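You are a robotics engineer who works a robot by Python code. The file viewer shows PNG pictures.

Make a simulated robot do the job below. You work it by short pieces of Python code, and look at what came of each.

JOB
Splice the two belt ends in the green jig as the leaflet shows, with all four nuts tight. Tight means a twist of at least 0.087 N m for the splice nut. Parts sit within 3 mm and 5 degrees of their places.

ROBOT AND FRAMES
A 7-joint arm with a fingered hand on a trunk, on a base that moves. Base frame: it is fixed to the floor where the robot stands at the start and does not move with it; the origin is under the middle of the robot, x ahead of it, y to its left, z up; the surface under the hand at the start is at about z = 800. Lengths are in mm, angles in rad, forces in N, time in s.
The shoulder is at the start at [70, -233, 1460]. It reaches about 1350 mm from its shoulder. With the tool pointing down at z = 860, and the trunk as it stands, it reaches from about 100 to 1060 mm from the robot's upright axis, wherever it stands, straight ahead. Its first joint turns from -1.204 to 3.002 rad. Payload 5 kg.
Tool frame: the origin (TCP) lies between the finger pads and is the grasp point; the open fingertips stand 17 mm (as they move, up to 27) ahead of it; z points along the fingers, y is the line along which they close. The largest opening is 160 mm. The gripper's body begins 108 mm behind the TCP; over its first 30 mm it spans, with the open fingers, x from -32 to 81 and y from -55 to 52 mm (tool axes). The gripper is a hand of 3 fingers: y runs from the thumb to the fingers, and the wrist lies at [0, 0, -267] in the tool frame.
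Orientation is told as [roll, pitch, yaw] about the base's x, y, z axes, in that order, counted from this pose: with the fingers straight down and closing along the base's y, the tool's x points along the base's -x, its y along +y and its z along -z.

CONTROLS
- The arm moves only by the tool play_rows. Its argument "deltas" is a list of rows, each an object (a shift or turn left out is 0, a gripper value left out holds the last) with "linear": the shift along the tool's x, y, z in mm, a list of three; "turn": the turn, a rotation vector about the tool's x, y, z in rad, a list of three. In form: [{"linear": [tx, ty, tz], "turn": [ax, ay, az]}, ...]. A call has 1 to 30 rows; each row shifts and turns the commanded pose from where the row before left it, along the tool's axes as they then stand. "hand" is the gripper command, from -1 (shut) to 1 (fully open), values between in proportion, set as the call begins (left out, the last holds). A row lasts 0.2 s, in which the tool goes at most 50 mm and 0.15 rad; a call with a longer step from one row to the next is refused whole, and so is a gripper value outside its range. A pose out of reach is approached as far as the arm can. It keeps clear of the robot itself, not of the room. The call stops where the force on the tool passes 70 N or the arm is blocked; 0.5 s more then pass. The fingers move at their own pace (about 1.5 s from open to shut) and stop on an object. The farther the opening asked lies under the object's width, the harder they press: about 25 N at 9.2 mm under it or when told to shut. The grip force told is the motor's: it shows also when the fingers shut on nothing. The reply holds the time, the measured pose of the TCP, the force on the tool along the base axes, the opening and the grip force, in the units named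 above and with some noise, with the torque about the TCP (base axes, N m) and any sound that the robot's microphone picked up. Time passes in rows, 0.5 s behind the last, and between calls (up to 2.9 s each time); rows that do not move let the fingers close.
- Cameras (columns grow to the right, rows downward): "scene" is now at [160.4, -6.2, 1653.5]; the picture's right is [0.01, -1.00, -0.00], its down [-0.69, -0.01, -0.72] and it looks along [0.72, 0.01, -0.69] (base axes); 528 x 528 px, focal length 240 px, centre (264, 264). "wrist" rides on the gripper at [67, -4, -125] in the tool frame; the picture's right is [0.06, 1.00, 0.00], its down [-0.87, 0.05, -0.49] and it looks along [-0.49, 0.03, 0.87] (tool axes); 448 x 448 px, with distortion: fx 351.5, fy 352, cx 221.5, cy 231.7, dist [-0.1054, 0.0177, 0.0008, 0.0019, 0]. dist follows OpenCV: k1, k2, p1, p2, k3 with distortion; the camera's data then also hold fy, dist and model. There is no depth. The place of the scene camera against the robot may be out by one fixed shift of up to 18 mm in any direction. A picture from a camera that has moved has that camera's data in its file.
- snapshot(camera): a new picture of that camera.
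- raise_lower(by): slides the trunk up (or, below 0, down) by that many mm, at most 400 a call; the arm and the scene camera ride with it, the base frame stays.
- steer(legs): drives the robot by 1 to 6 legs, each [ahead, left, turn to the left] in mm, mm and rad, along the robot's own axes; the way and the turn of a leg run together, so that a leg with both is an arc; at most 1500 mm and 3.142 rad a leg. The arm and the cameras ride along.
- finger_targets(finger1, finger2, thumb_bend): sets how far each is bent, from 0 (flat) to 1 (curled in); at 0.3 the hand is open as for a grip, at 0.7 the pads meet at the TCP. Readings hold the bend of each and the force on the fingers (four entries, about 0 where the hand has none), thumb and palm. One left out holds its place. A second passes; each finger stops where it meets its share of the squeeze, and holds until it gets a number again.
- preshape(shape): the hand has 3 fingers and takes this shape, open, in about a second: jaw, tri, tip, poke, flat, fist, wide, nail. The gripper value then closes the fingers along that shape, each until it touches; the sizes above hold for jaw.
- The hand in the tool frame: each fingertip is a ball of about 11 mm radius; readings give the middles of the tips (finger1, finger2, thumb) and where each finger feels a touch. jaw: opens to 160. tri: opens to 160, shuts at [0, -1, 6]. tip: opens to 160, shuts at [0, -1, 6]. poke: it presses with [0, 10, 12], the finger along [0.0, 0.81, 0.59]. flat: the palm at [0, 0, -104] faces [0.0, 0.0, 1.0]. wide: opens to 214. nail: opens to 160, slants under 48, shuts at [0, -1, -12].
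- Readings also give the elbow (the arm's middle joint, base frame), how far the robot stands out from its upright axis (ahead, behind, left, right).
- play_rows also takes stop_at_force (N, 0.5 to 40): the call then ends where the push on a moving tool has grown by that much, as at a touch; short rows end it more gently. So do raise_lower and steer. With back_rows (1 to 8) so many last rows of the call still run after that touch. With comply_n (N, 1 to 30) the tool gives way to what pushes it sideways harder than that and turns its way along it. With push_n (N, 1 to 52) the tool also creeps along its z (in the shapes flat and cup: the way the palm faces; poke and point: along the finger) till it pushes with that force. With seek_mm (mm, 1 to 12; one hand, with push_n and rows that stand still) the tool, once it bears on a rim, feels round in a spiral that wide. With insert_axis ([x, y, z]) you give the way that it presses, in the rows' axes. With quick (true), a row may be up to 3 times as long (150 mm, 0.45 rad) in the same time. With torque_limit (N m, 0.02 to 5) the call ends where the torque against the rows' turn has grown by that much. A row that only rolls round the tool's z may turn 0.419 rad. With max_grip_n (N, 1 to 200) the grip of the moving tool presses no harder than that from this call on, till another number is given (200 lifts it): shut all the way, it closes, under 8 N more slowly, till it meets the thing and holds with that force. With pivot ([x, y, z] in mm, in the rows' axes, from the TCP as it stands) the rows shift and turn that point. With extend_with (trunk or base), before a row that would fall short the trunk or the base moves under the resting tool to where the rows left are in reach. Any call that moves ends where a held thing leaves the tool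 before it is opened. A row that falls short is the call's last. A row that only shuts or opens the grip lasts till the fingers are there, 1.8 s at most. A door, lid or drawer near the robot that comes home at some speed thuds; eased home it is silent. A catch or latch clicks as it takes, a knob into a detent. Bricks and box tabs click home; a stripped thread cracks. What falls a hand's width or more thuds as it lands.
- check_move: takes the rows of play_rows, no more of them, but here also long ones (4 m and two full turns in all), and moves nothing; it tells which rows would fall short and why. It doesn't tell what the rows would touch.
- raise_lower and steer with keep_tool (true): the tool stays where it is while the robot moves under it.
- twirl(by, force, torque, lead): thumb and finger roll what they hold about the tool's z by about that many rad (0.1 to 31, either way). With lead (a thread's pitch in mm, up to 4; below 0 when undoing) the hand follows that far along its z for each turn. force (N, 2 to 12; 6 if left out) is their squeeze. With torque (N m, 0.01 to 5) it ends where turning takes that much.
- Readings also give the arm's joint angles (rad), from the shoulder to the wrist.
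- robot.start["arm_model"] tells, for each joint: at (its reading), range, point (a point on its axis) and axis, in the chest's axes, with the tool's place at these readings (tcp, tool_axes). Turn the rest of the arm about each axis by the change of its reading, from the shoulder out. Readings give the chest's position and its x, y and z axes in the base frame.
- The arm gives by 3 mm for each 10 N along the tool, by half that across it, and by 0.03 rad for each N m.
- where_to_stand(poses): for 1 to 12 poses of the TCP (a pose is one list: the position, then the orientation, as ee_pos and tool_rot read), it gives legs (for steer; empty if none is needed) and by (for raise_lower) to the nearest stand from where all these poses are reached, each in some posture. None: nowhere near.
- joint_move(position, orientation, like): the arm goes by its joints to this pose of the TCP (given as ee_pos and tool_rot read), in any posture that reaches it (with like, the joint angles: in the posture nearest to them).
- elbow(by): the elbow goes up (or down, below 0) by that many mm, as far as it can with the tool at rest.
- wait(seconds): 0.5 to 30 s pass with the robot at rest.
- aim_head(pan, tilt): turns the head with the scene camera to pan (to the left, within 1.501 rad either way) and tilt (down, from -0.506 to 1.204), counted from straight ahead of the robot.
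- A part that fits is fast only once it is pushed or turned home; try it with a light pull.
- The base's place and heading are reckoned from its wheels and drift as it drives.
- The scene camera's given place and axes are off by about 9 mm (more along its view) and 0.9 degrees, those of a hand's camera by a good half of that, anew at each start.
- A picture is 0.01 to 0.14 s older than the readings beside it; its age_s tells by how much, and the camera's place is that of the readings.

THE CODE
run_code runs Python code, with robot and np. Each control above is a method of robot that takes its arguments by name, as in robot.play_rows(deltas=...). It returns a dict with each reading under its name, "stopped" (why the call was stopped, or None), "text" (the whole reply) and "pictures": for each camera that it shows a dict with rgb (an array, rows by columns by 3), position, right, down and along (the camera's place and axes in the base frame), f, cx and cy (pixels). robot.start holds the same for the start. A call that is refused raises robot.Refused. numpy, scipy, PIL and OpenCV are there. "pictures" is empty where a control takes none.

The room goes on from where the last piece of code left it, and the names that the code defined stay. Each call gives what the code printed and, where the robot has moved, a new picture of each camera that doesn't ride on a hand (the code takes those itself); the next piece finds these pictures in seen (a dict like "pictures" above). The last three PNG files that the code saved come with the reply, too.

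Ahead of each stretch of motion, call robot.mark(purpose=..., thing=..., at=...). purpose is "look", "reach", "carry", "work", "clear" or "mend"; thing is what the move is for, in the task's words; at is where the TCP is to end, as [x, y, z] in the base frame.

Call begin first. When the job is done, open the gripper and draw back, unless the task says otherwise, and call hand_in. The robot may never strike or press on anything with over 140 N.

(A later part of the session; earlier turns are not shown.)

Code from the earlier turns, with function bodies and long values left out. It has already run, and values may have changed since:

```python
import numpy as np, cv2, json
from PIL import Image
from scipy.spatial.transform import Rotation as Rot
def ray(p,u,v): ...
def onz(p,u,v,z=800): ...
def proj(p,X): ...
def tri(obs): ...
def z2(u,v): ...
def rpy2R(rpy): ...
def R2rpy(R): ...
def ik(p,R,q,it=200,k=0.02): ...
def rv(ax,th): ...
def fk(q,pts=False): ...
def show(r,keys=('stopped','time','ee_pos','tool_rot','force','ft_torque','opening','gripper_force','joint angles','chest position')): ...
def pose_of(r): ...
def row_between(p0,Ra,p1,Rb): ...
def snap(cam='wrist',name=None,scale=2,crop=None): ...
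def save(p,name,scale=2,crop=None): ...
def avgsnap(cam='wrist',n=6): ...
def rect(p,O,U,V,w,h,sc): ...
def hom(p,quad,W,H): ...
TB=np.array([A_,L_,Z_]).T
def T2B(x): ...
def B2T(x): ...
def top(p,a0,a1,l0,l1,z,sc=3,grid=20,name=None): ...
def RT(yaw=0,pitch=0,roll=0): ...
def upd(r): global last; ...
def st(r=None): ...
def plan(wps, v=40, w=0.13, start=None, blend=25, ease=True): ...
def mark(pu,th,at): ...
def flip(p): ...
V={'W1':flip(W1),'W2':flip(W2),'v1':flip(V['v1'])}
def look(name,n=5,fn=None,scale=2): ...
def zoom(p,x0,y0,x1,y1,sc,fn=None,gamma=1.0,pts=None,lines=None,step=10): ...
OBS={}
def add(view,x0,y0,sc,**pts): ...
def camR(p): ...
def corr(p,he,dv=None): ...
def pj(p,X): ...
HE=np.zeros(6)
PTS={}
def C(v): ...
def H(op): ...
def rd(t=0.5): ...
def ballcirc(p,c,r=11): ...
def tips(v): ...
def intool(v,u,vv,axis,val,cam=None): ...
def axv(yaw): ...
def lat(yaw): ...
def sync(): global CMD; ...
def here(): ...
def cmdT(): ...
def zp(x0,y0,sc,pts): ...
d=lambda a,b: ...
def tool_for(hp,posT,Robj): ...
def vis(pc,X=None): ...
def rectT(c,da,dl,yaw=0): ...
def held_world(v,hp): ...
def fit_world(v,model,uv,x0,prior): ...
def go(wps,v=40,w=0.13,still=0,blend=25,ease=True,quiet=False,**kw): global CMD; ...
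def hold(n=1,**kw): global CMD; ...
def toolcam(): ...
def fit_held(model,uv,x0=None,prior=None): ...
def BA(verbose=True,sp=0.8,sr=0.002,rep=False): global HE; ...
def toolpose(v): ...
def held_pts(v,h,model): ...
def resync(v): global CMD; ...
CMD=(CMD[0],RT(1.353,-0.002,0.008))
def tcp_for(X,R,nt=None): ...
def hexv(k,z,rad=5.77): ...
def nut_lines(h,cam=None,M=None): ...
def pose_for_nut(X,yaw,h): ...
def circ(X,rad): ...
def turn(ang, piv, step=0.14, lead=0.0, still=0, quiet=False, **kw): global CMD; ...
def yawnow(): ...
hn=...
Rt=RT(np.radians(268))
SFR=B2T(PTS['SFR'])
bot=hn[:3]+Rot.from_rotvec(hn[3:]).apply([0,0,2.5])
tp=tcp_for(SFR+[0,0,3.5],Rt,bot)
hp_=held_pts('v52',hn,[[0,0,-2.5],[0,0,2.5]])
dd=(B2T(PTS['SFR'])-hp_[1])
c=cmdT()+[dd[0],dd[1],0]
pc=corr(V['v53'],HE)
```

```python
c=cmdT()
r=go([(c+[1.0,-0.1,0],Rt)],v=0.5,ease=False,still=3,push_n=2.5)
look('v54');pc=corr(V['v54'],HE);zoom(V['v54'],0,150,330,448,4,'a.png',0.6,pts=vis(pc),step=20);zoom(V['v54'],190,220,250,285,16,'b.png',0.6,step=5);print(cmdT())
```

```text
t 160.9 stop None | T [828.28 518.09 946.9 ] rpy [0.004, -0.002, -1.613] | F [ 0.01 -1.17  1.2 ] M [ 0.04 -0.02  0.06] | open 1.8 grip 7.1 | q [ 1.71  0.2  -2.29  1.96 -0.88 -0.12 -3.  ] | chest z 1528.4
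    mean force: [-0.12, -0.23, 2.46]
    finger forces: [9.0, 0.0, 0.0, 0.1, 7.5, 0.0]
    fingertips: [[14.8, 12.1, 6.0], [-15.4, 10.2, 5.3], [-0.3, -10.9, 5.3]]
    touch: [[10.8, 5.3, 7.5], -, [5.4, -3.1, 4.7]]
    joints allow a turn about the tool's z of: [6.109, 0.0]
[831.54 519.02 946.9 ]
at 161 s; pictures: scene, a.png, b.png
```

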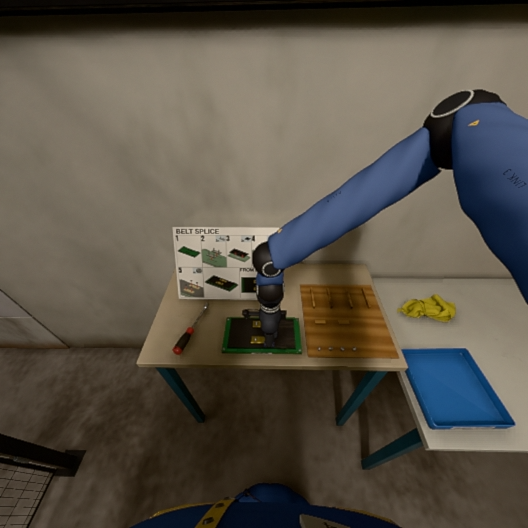

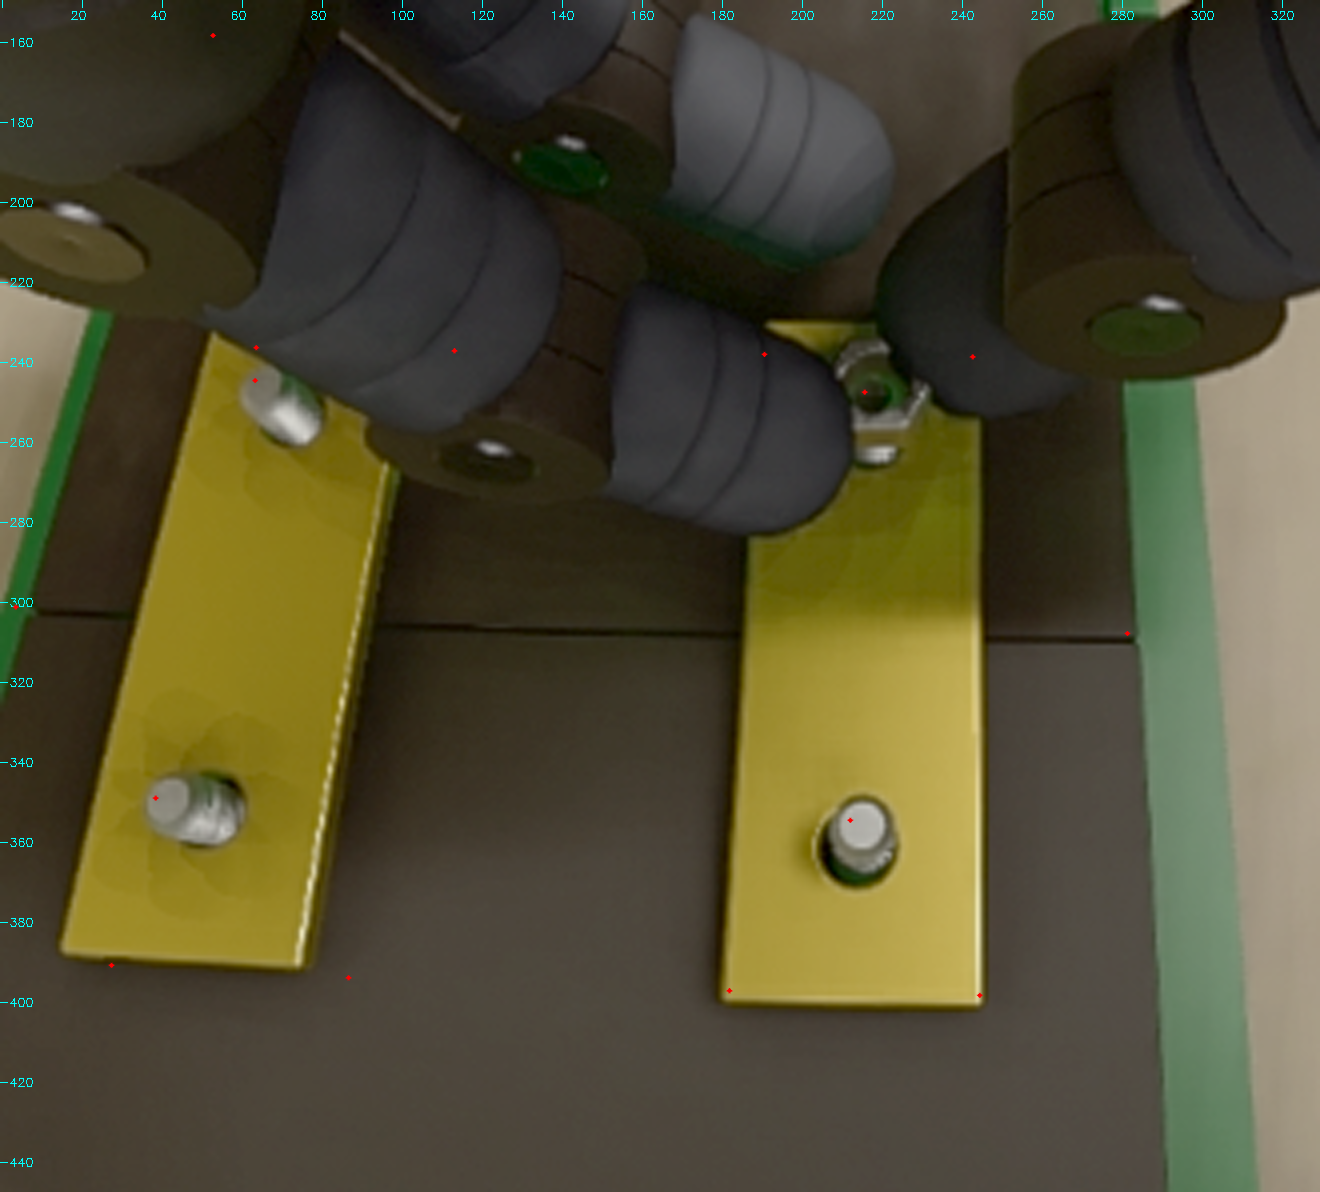

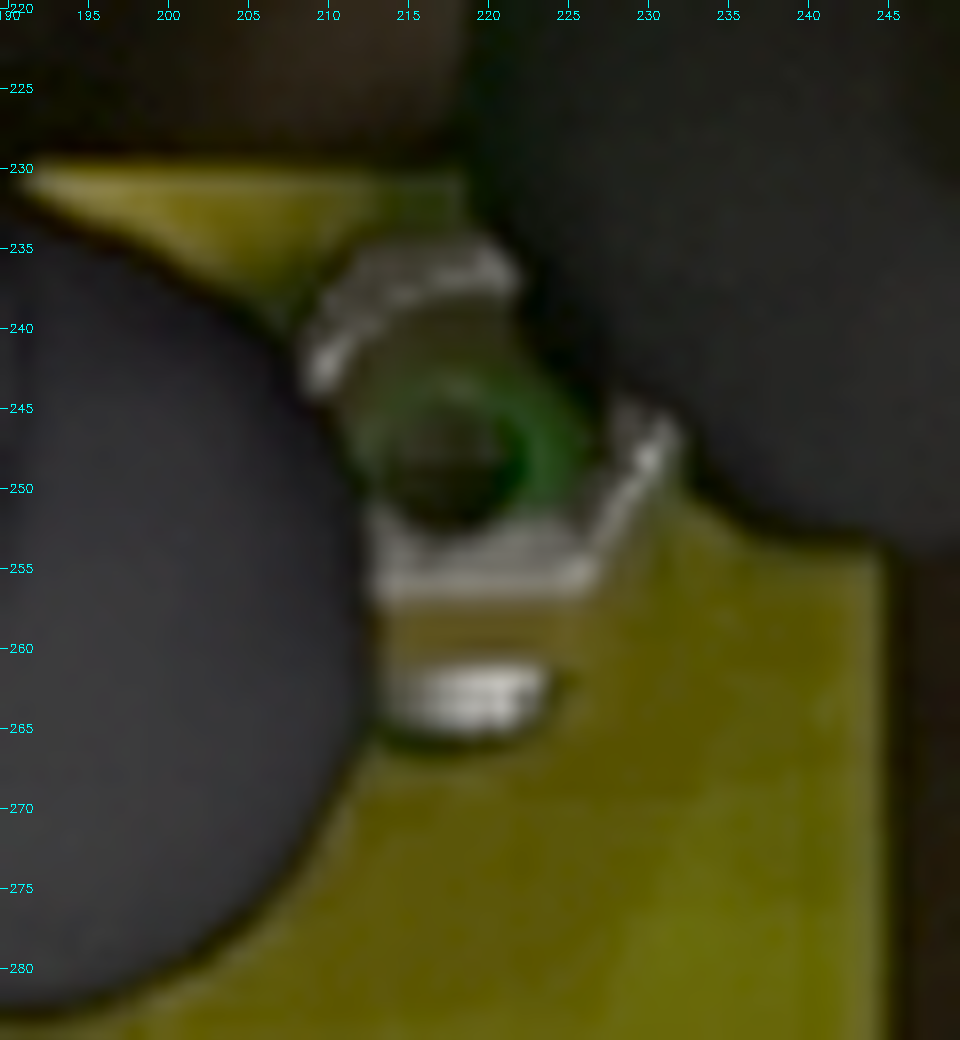

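```python
Rt=RT(np.radians(260));X=B2T(CMD[0]+CMD[1]@bot)+[0,0,1.3]
r=go([(tcp_for(X,Rt,bot),Rt)],v=2,w=0.07,ease=False,still=2)
look('v55');pc=corr(V['v55'],HE);zoom(V['v55'],0,150,330,448,4,'a.png',0.6,pts=vis(pc),step=20);zoom(V['v55'],190,220,250,285,16,'b.png',0.5,step=5,lines=nut_lines(hn));print(cmdT())
```

```text
t 161.8 stop None | T [828.41 518.89 946.4 ] rpy [0.0, 0.001, -1.744] | F [1.04 0.07 1.  ] M [ 0.05 -0.04  0.  ] | open 1.8 grip 7.0 | q [ 1.7   0.21 -2.27  1.96 -0.9  -0.13 -2.87] | chest z 1528.5
    mean force: [-0.39, 0.15, -0.33]
    finger forces: [7.3, 0.0, 0.0, 0.1, 7.1, 0.0]
    fingertips: [[14.8, 12.1, 6.0], [-15.4, 10.2, 5.3], [-0.3, -10.9, 5.3]]
    touch: [[11.0, 6.1, 5.8], -, [4.0, -3.2, 5.1]]
    joints allow a turn about the tool's z of: [5.934, -0.175]
[830.42 519.18 948.2 ]
at 162 s; pictures: scene, a.png, b.png
```

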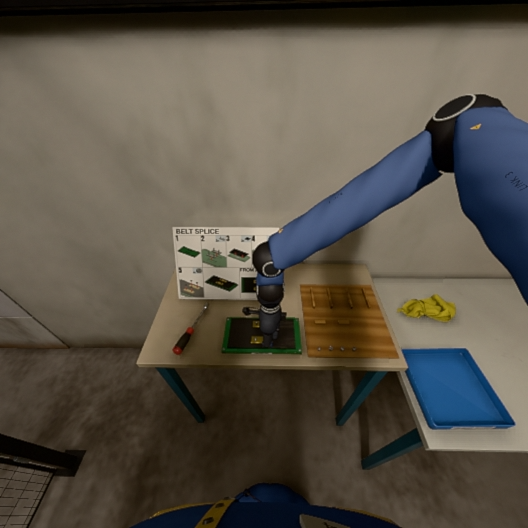

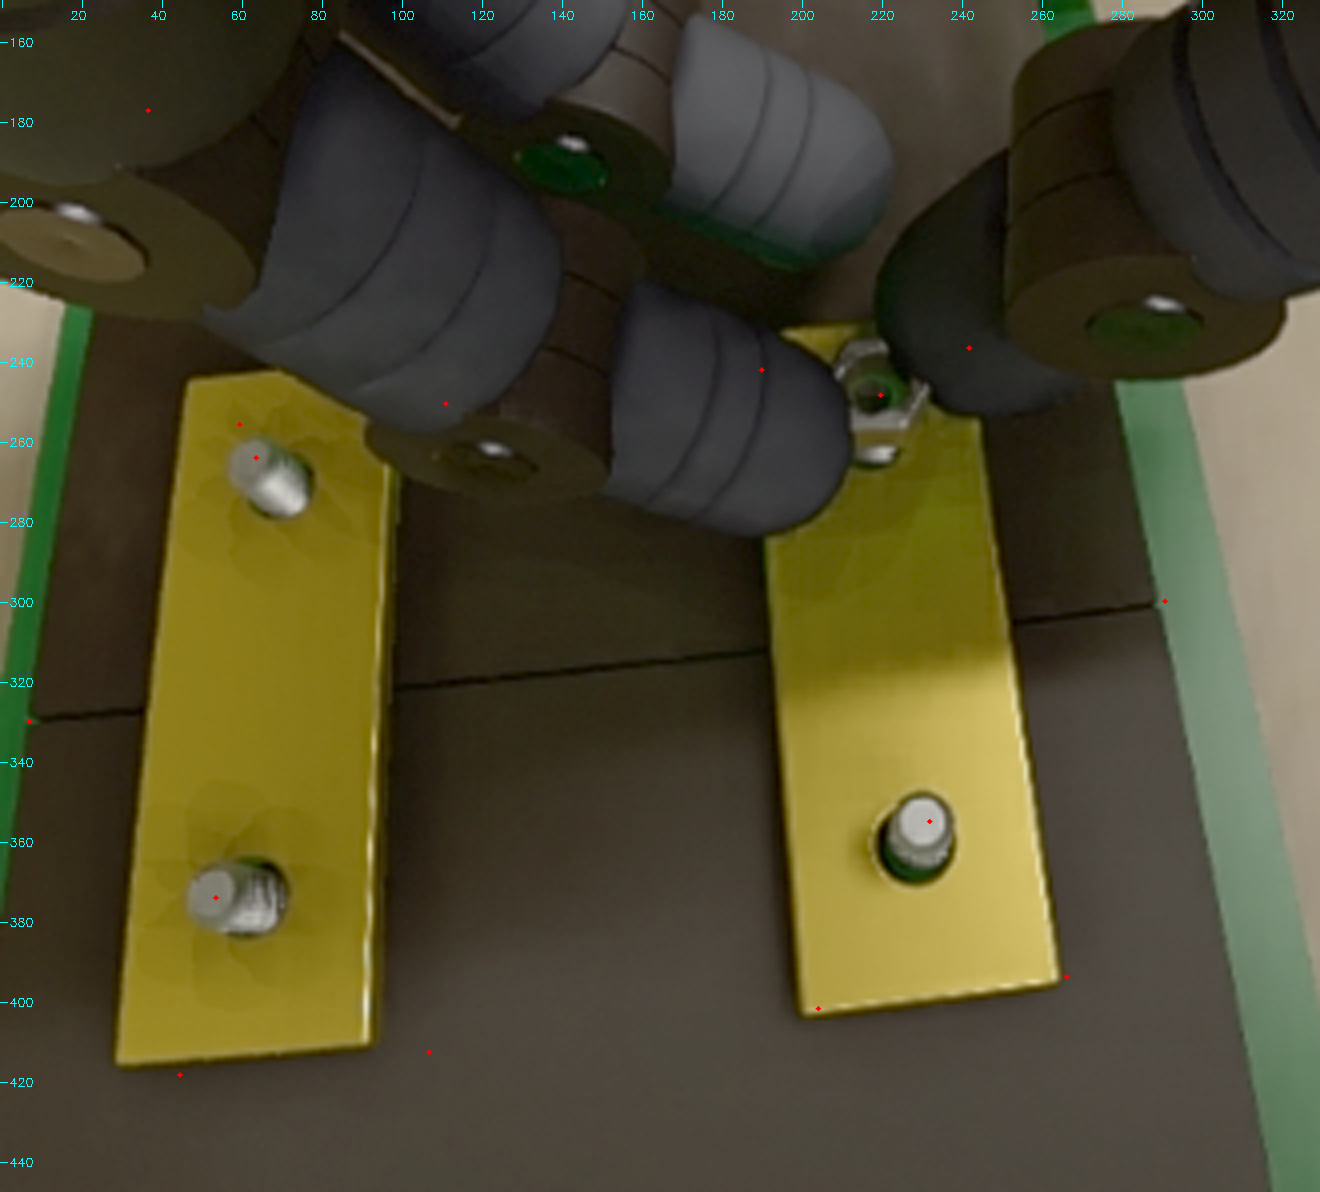

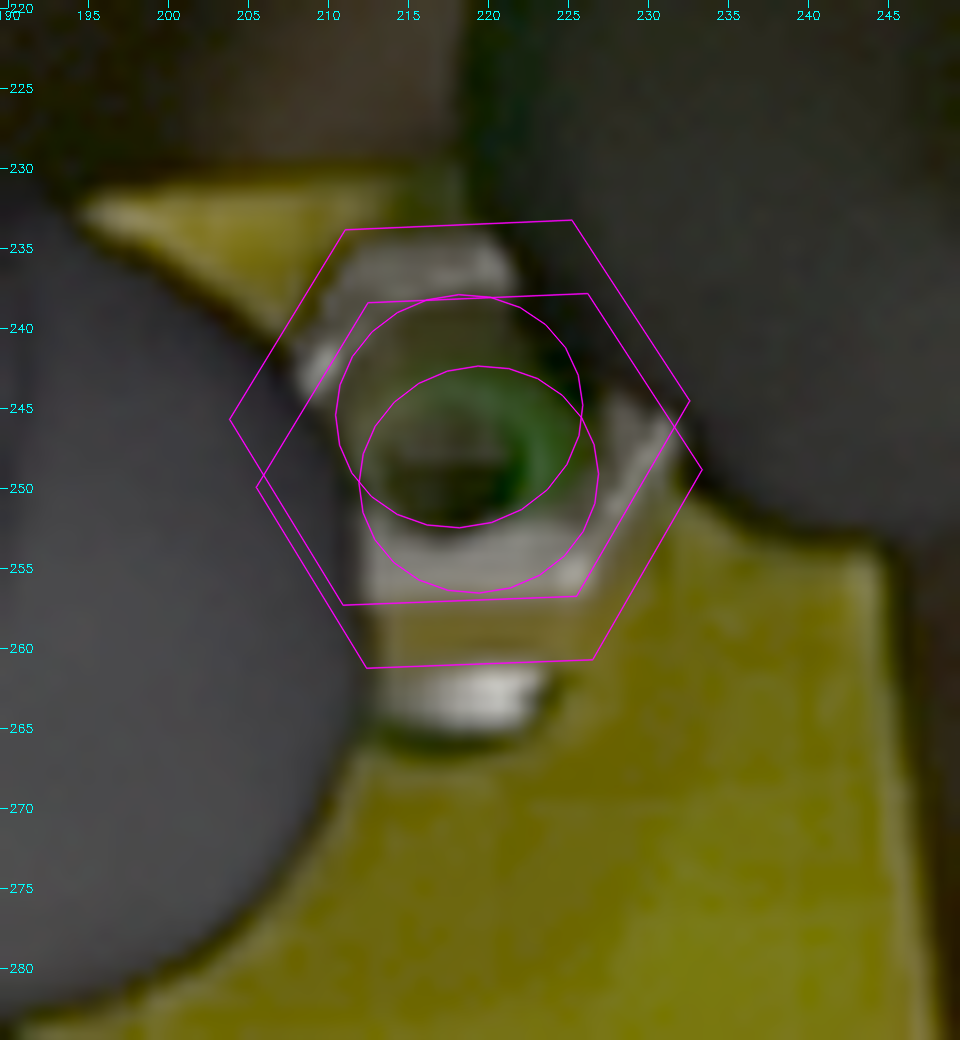

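```python
add('v55',0,150,4,SFL=(922,819),SBL=(211,895),SBR=(251,460),B1F=(1156,603))
BA(verbose=('S',),rep=('v55',))
hn2=fit_held([hexv(1,-2.5),hexv(5,-2.5),hexv(4,-2.5),hexv(4,2.5),hexv(5,2.5),hexv(3,-2.5)],[(211.9,234.0),(212.0,257.2),(226.0,256.5),(226.0,261.0),(212.8,261.6),(233.0,245.2)],x0=hn,prior=[3,3,0.5,.1,.1,.3])
print(held_pts('v55',hn2,[[0,0,-2.5],[0,0,2.5]]),B2T(PTS['SFR']),B2T(toolpose('v55')[0]),pj(C('v55'),PTS['SFR']))
p=look('v55',n=12);im=p['rgb'][225:272,198:242].astype(float);im=np.clip((im-5)/90,0,1)**0.7*255
Image.fromarray(im.astype(np.uint8)).resize((44*22,47*22),Image.BICUBIC).save('a.png')
```

```text
v51 dv [-0.43 -0.25 -1.11] [-0.4  0.8 -1. ] [('SFL', [0.2, 1.1])]
v52 dv [ 0.85 -0.13  0.75] [ 0.5 -0.4 -0.1] [('SBR', [1.0, 0.1])]
v55 dv [-0.48  0.23  0.64] [-0.5  0.8 -0.4] []
HE [1.55 0.79 0.78] [-4.67  4.69  0.63]
SBL [894.17 570.26 937.58]; SBR [894.08 528.21 937.72]; SFL [830.27 569.81 937.95]; SFR [830.27 527.98 937.53]
held [8.25 0.36 8.12] [0.0304, -0.0314, -0.0715] res [-0.17  0.01 -0.41 -0.08  0.22  0.3   0.53  0.17 -0.43 -0.13  0.26 -0.29]
[[829.85 528.23 941.44]
 [829.68 528.09 936.44]] [830.27 527.98 937.53] [827.98 520.1  947.06] [[217.91 248.72]]
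at 162 s; pictures: a.png
```

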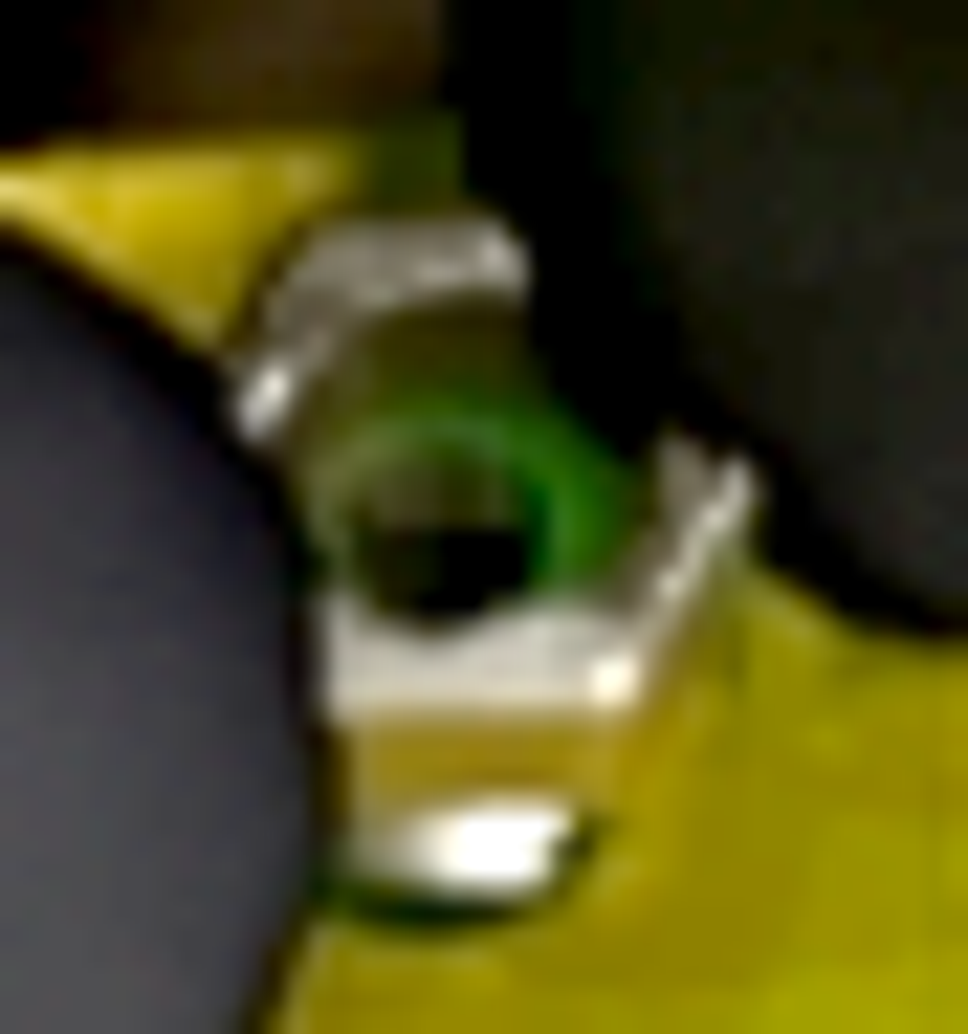

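```python
hn=hn2;mark('work','nut',cmdT())
r=turn(np.radians(28),hn[:3],step=0.08,push_n=2.5,still=2)
look('v56');zoom(V['v56'],190,220,250,285,14,'a.png',0.5,step=5);print(cmdT())
c=cmdT();Rt=CMD[1]
r=go([(c+[0,0,2.5],Rt)],v=0.7,ease=False,still=2,stop_at_force=5)
look('v57');zoom(V['v57'],190,220,250,285,14,'b.png',0.5,step=5);print(cmdT())
```

```text
t 163.8 stop None | T [824.64 519.82 947.2 ] rpy [0.007, 0.0, -2.235] | F [-0.13 -0.8   1.4 ] M [ 0.04  0.   -0.01] | open 1.9 grip 7.3 | q [ 1.66  0.24 -2.21  1.97 -0.97 -0.15 -2.39] | chest z 1528.4
    mean force: [0.11, -0.29, 2.82]
    finger forces: [9.2, 0.0, 0.0, 0.0, 7.2, 0.1]
    fingertips: [[14.8, 12.1, 6.0], [-15.4, 10.2, 5.3], [-0.3, -10.9, 5.3]]
    touch: [[11.6, 6.2, 7.5], -, [4.8, -2.3, 4.8]]
    joints allow a turn about the tool's z of: [5.411, -0.698]
[826.84 520.96 947.2 ]
t 165.2 stop None | T [824.87 521.19 948.7 ] rpy [0.007, 0.0, -2.233] | F [-0.15  0.69 -1.  ] M [0.01 0.01 0.03] | open 1.9 grip 7.3 | q [ 1.66  0.23 -2.21  1.97 -0.97 -0.15 -2.39] | chest z 1528.5
    mean force: [-0.36, 0.28, -0.35]
    finger forces: [6.5, 0.0, 0.0, 0.0, 6.6, 0.0]
    fingertips: [[14.8, 12.1, 6.0], [-15.4, 10.2, 5.3], [-0.3, -10.9, 5.3]]
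    touch: [[11.2, 6.1, 6.4], -, [5.1, -3.1, 4.3]]
    joints allow a turn about the tool's z of: [5.411, -0.698]
[826.84 520.96 949.7 ]
at 165 s; pictures: scene, a.png, b.png
```

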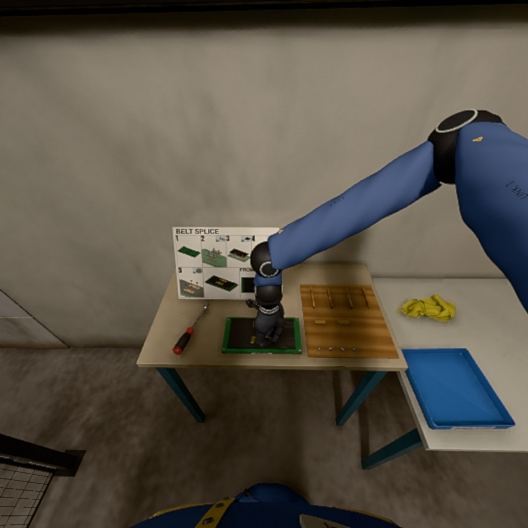

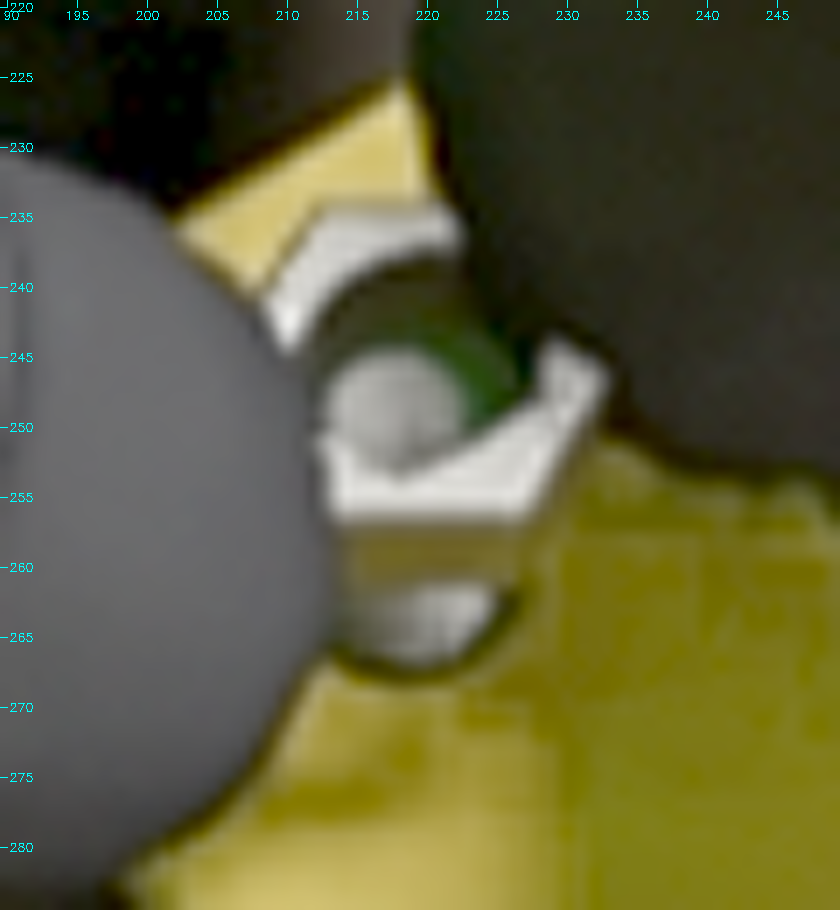

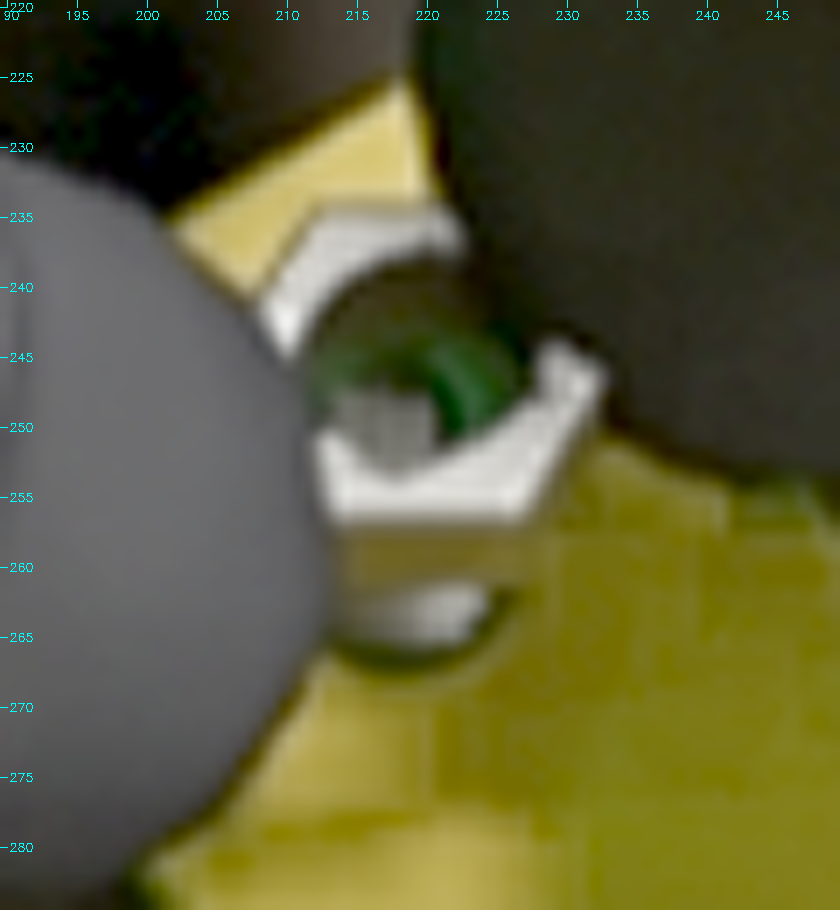

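```python
pc=corr(V['v57'],HE);zoom(V['v57'],0,150,448,448,3,'a.png',0.6,pts=vis(pc),step=20);zoom(V['v56'],0,150,448,448,3,'b.png',0.6,step=20);
```

```text
at 165 s; pictures: a.png, b.png
```

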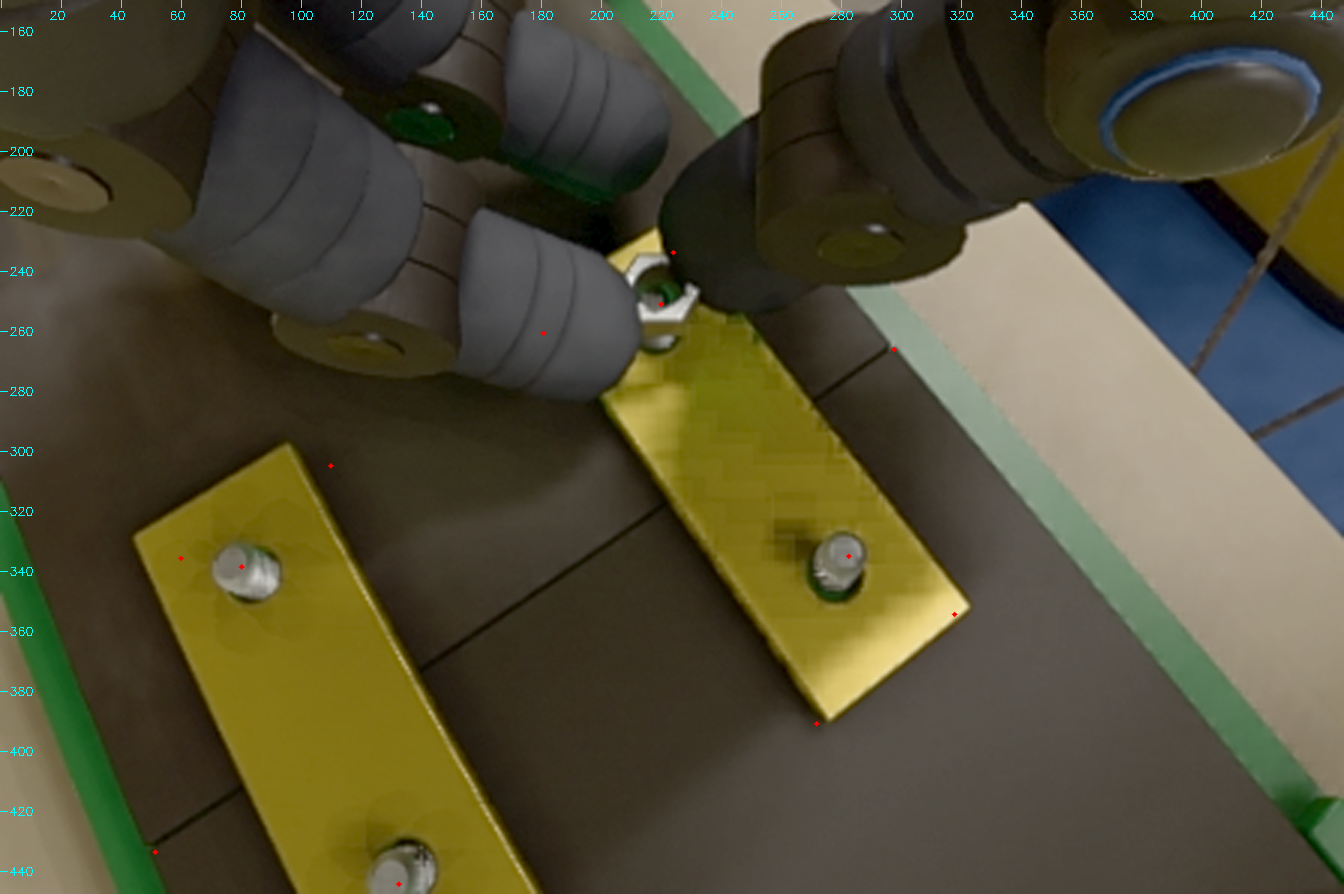

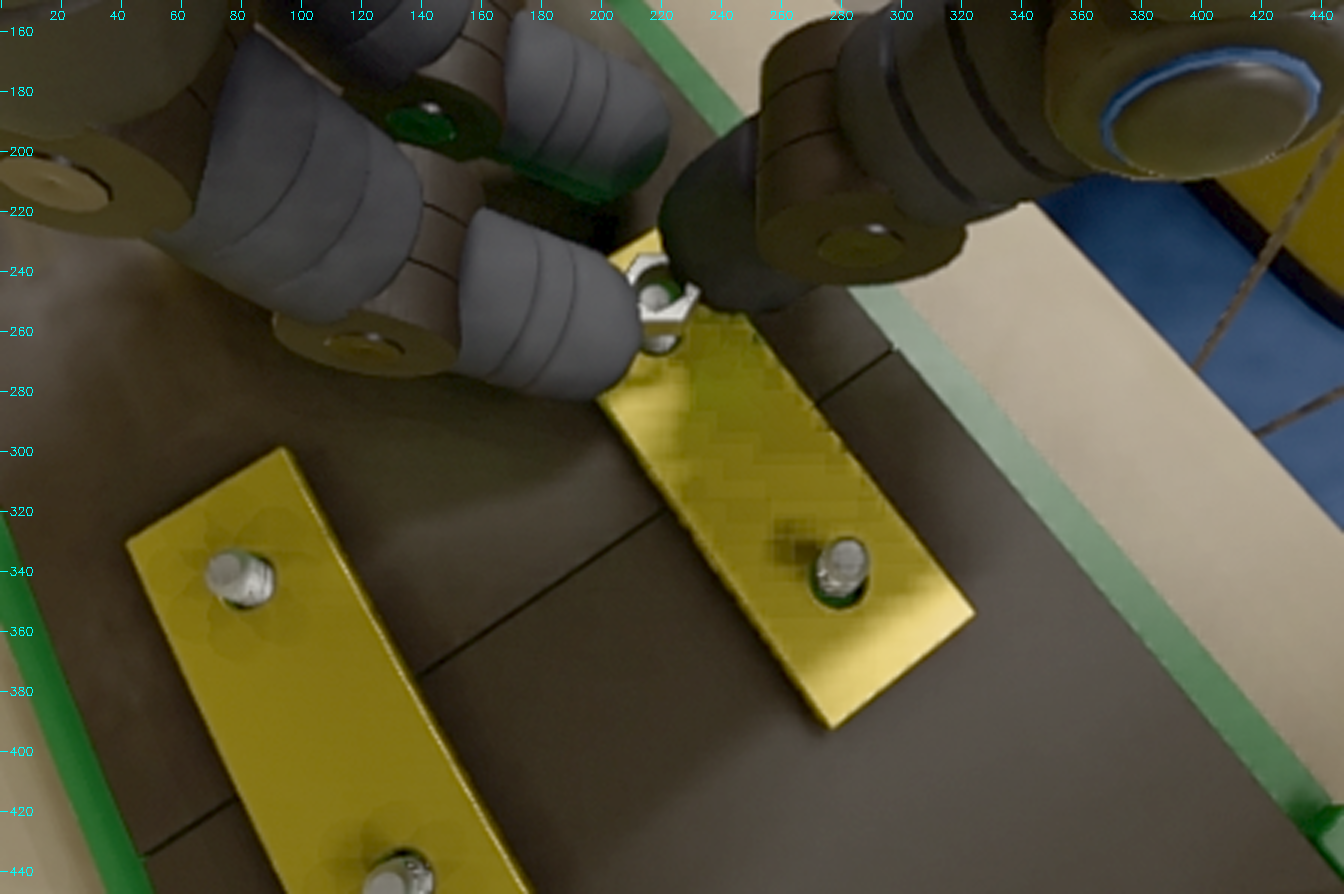

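```python
p=look('v58',6)
zoom(p,0,0,448,448,2,'a.png',step=50)
zoom(p,170,200,270,300,9,'b.png',gamma=0.8)
```

```text
at 165 s; pictures: a.png, b.png
```

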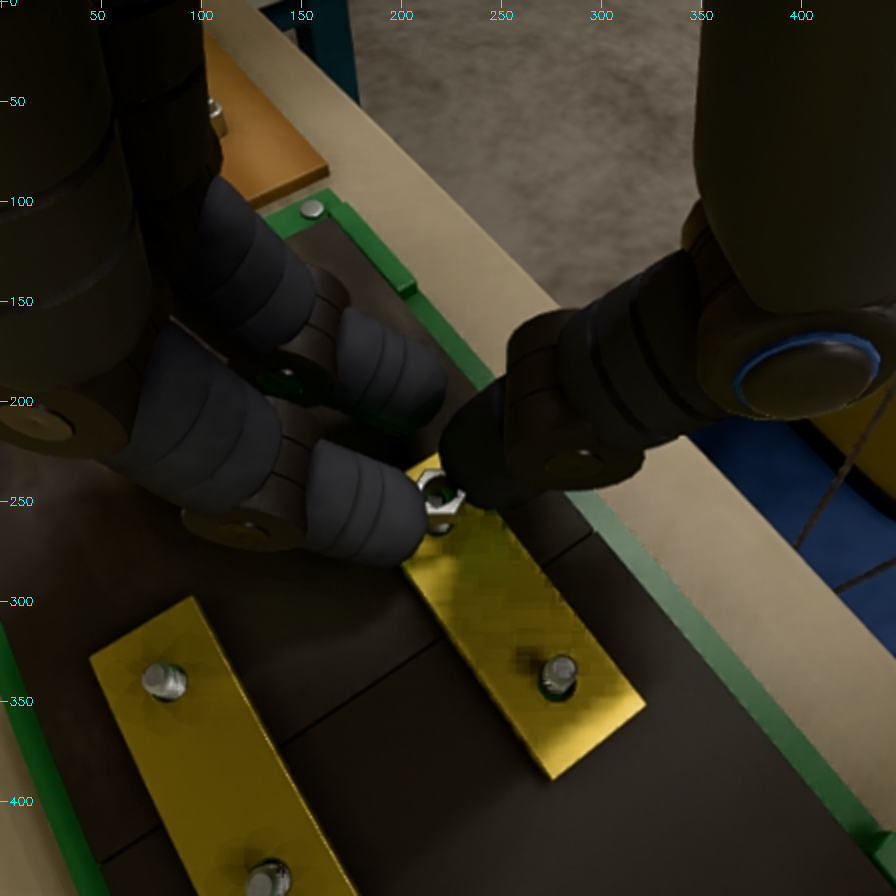

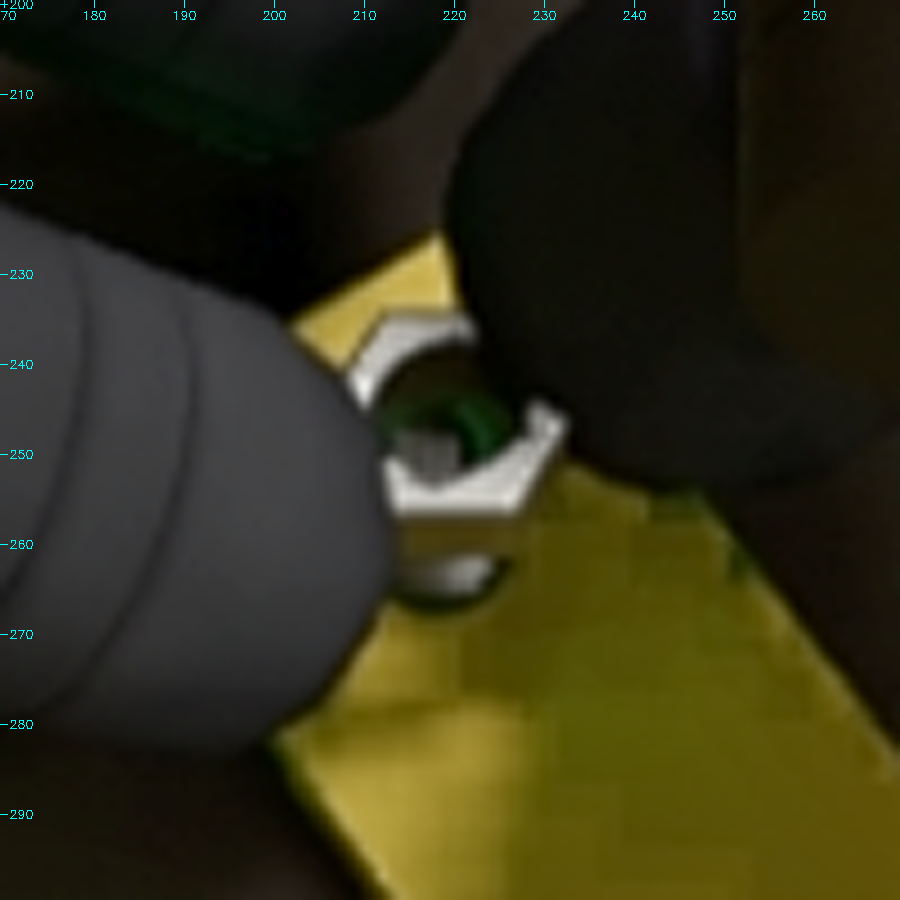

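```python
add('v57',0,150,3,SFL=(843,549),SBR=(232,562),SBL=(390,880),B1F=(890,347),B1B=(150,845))
add('v58',0,150,3,SFL=(843,549),SBR=(232,562),SBL=(390,880),B1F=(890,347),B1B=(150,845))
add('v58',170,200,9,SFR=(432,446))
BA(verbose=('S',),rep=('v57','v58'))
P0,R=toolpose('v58')
print('tool',B2T(P0),R2rpy(TB.T@R))
print('SFR in tool',R.T@(PTS['SFR']-P0))
print(held_pts('v58',hn,[[0,0,2.5],[0,0,-2.5]]))
c=C('v58')
zoom(V['v58'],170,200,270,300,9,'b.png',gamma=0.8,lines=nut_lines(hn),pts=pj(c,np.array([PTS['SFR']])))
zoom(V['v58'],0,150,320,448,3,'a.png',gamma=0.8,pts=pj(c,np.array([PTS[k] for k in('SFR','SFL','SBR','SBL','B1F','B1B')])),step=50)
```

```text
v52 dv [ 0.97 -0.27  0.83] [ 0.5 -0.5 -0.2] [('SBR', [0.9, 0.1])]
v57 dv [-0.32  0.6  -0.49] [ 0.2 -0.2  0.3] []
v58 dv [-0.36  0.62 -0.54] [ 0.2 -0.6 -0.2] []
HE [1.83 0.88 0.88] [-4.73  3.47  1.31]
SBL [894.27 570.16 937.53]; SBR [894.17 528.09 937.75]; SFL [830.31 569.66 938.02]; SFR [830.38 527.88 937.58]
tool [824.95 522.52 949.14] [ 0.01 -0.   -2.23]
SFR in tool [ 7.6   0.92 11.55]
[[830.23 528.73 938.5 ]
 [830.43 528.79 943.5 ]]
at 165 s; pictures: b.png, a.png
```

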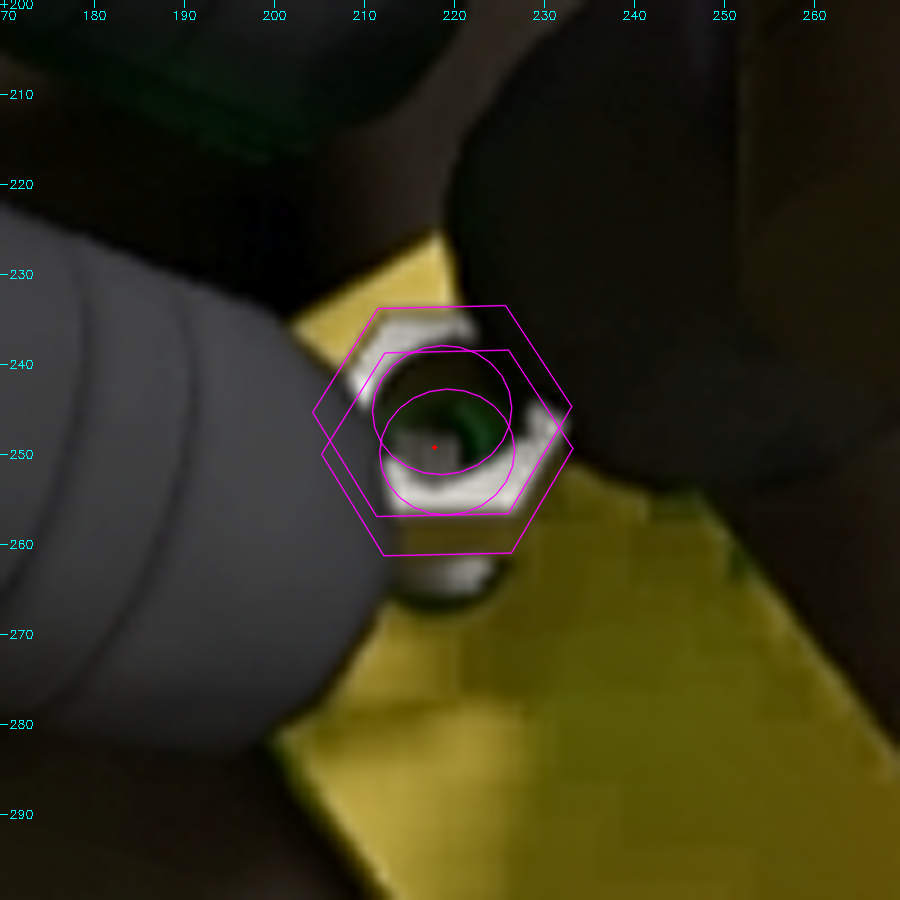

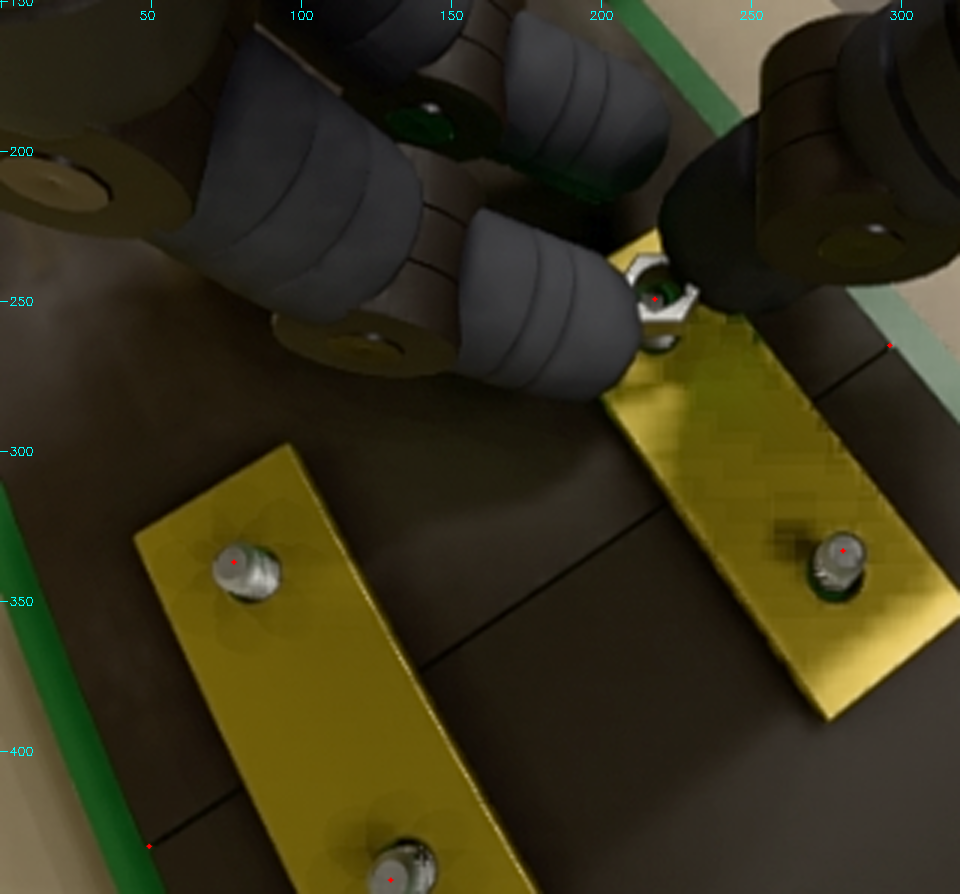

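```python
hn[1]=-0.05;bot=np.array([8.13,-0.1,10.6])
p,R=CMD
tgt=B2T(p+R@np.array([-0.4,1.05,0]))
mark('carry','splice nut',tgt)
go((tgt,R),v=10,still=1)
p=look('v59',6)
zoom(p,170,200,270,300,9,'b.png',gamma=0.8,lines=nut_lines(hn))
zoom(p,0,150,320,448,3,'a.png',gamma=0.8,step=50)
```

```text
t 165.8 stop None | T [824.63 520.14 948.2 ] rpy [0.007, 0.0, -2.233] | F [ 0.11 -0.28 -0.6 ] M [-0.03  0.01  0.02] | open 1.9 grip 6.9 | q [ 1.66  0.24 -2.21  1.97 -0.97 -0.15 -2.39] | chest z 1528.5
    finger forces: [6.5, 0.0, 0.0, 0.0, 6.5, 0.1]
    fingertips: [[14.8, 12.1, 6.0], [-15.4, 10.2, 5.3], [-0.3, -10.9, 5.3]]
    touch: [[11.0, 5.1, 5.7], -, [4.9, -2.6, 4.5]]
    joints allow a turn about the tool's z of: [5.411, -0.698]
at 166 s; pictures: scene, b.png, a.png
```

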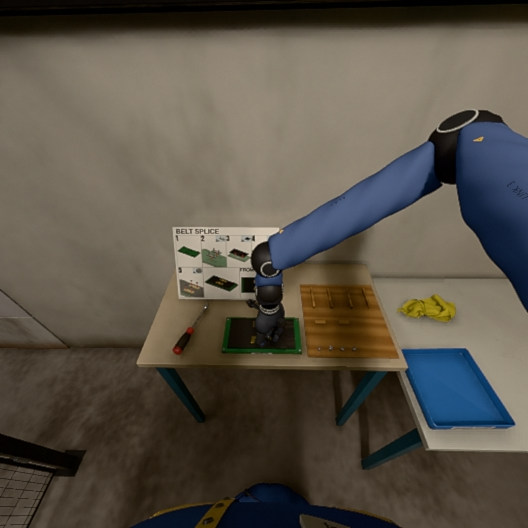

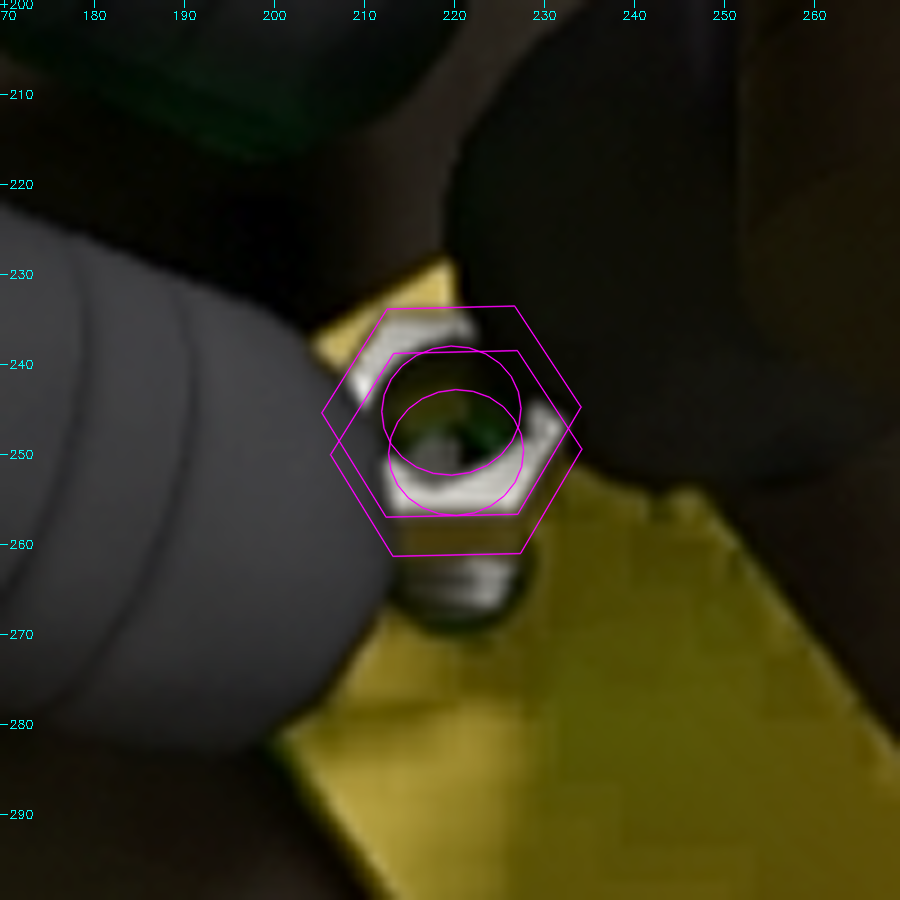

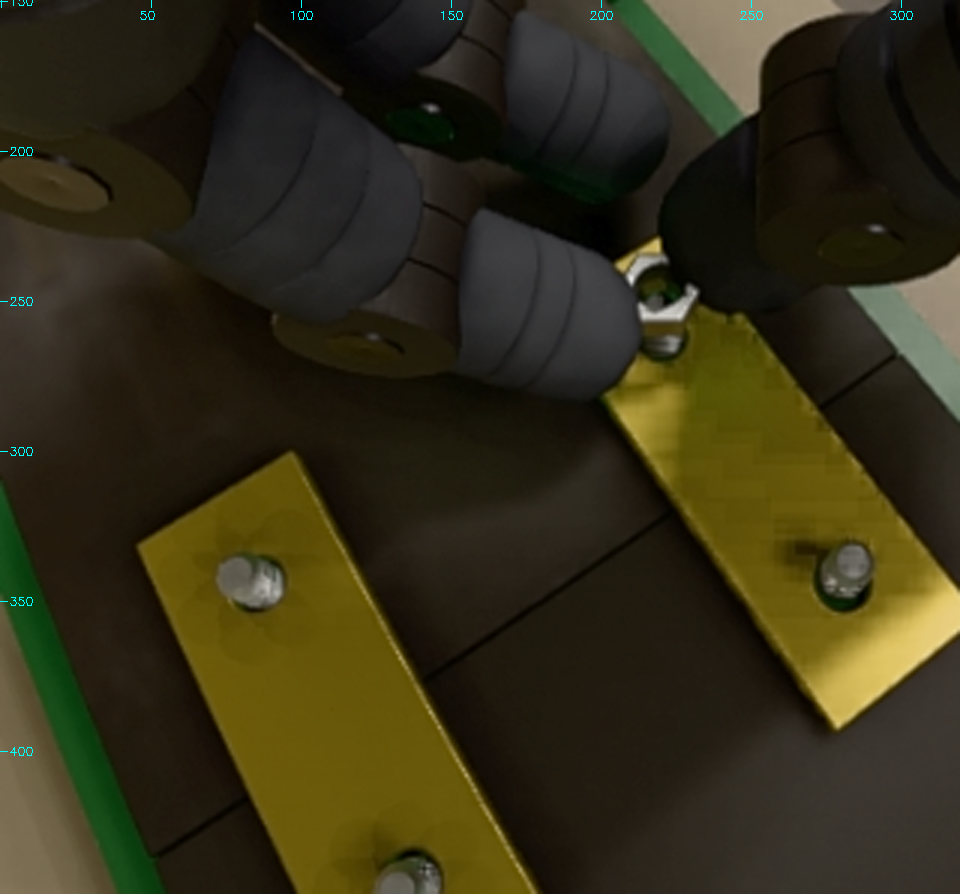

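```python
add('v59',0,150,3,SFL=(851,558),SBR=(236,572),B1F=(897,356),B1B=(154,856))
BA(verbose=('S',),rep=('v59',))
P0,R=toolpose('v59')
print('tool',B2T(P0),R2rpy(TB.T@R))
print('SFR in tool',R.T@(PTS['SFR']-P0))
print(held_pts('v59',hn,[[0,0,2.5],[0,0,-2.5]]))
c=C('v59')
t=np.linspace(0,2*np.pi,25)
S=B2T(PTS['SFR'])
ring=lambda S,r,z:np.array([T2B([S[0]+r*np.cos(a),S[1]+r*np.sin(a),z]) for a in t])
zoom(V['v59'],170,200,270,300,9,'b.png',gamma=0.8,lines=[pj(c,ring(S,3,928.2)),pj(c,ring(S,1.7,937.6))],pts=pj(c,np.array([PTS['SFR']])))
S2=B2T(PTS['SFL'])
zoom(V['v59'],250,310,310,370,14,'a.png',gamma=0.8,lines=[pj(c,ring(S2,3,928.2)),pj(c,ring(S2,3,936)),pj(c,ring(S2,1.7,S2[2]))])
```

```text
v59 dv [-0.46  0.09  0.15] [-0.3  0.2  0.2] [('B1F', [-0.2, -1.1])]
HE [1.89 0.88 0.9 ] [-4.72  3.26  1.45]
SBL [894.3  570.15 937.53]; SBR [894.21 528.09 937.75]; SFL [830.32 569.64 938.05]; SFR [830.42 527.89 937.57]
tool [825.12 521.02 949.08] [ 0.01 -0.   -2.23]
SFR in tool [ 8.73 -0.1  11.47]
[[830.06 527.46 938.42]
 [830.26 527.54 943.42]]
at 166 s; pictures: b.png, a.png
```

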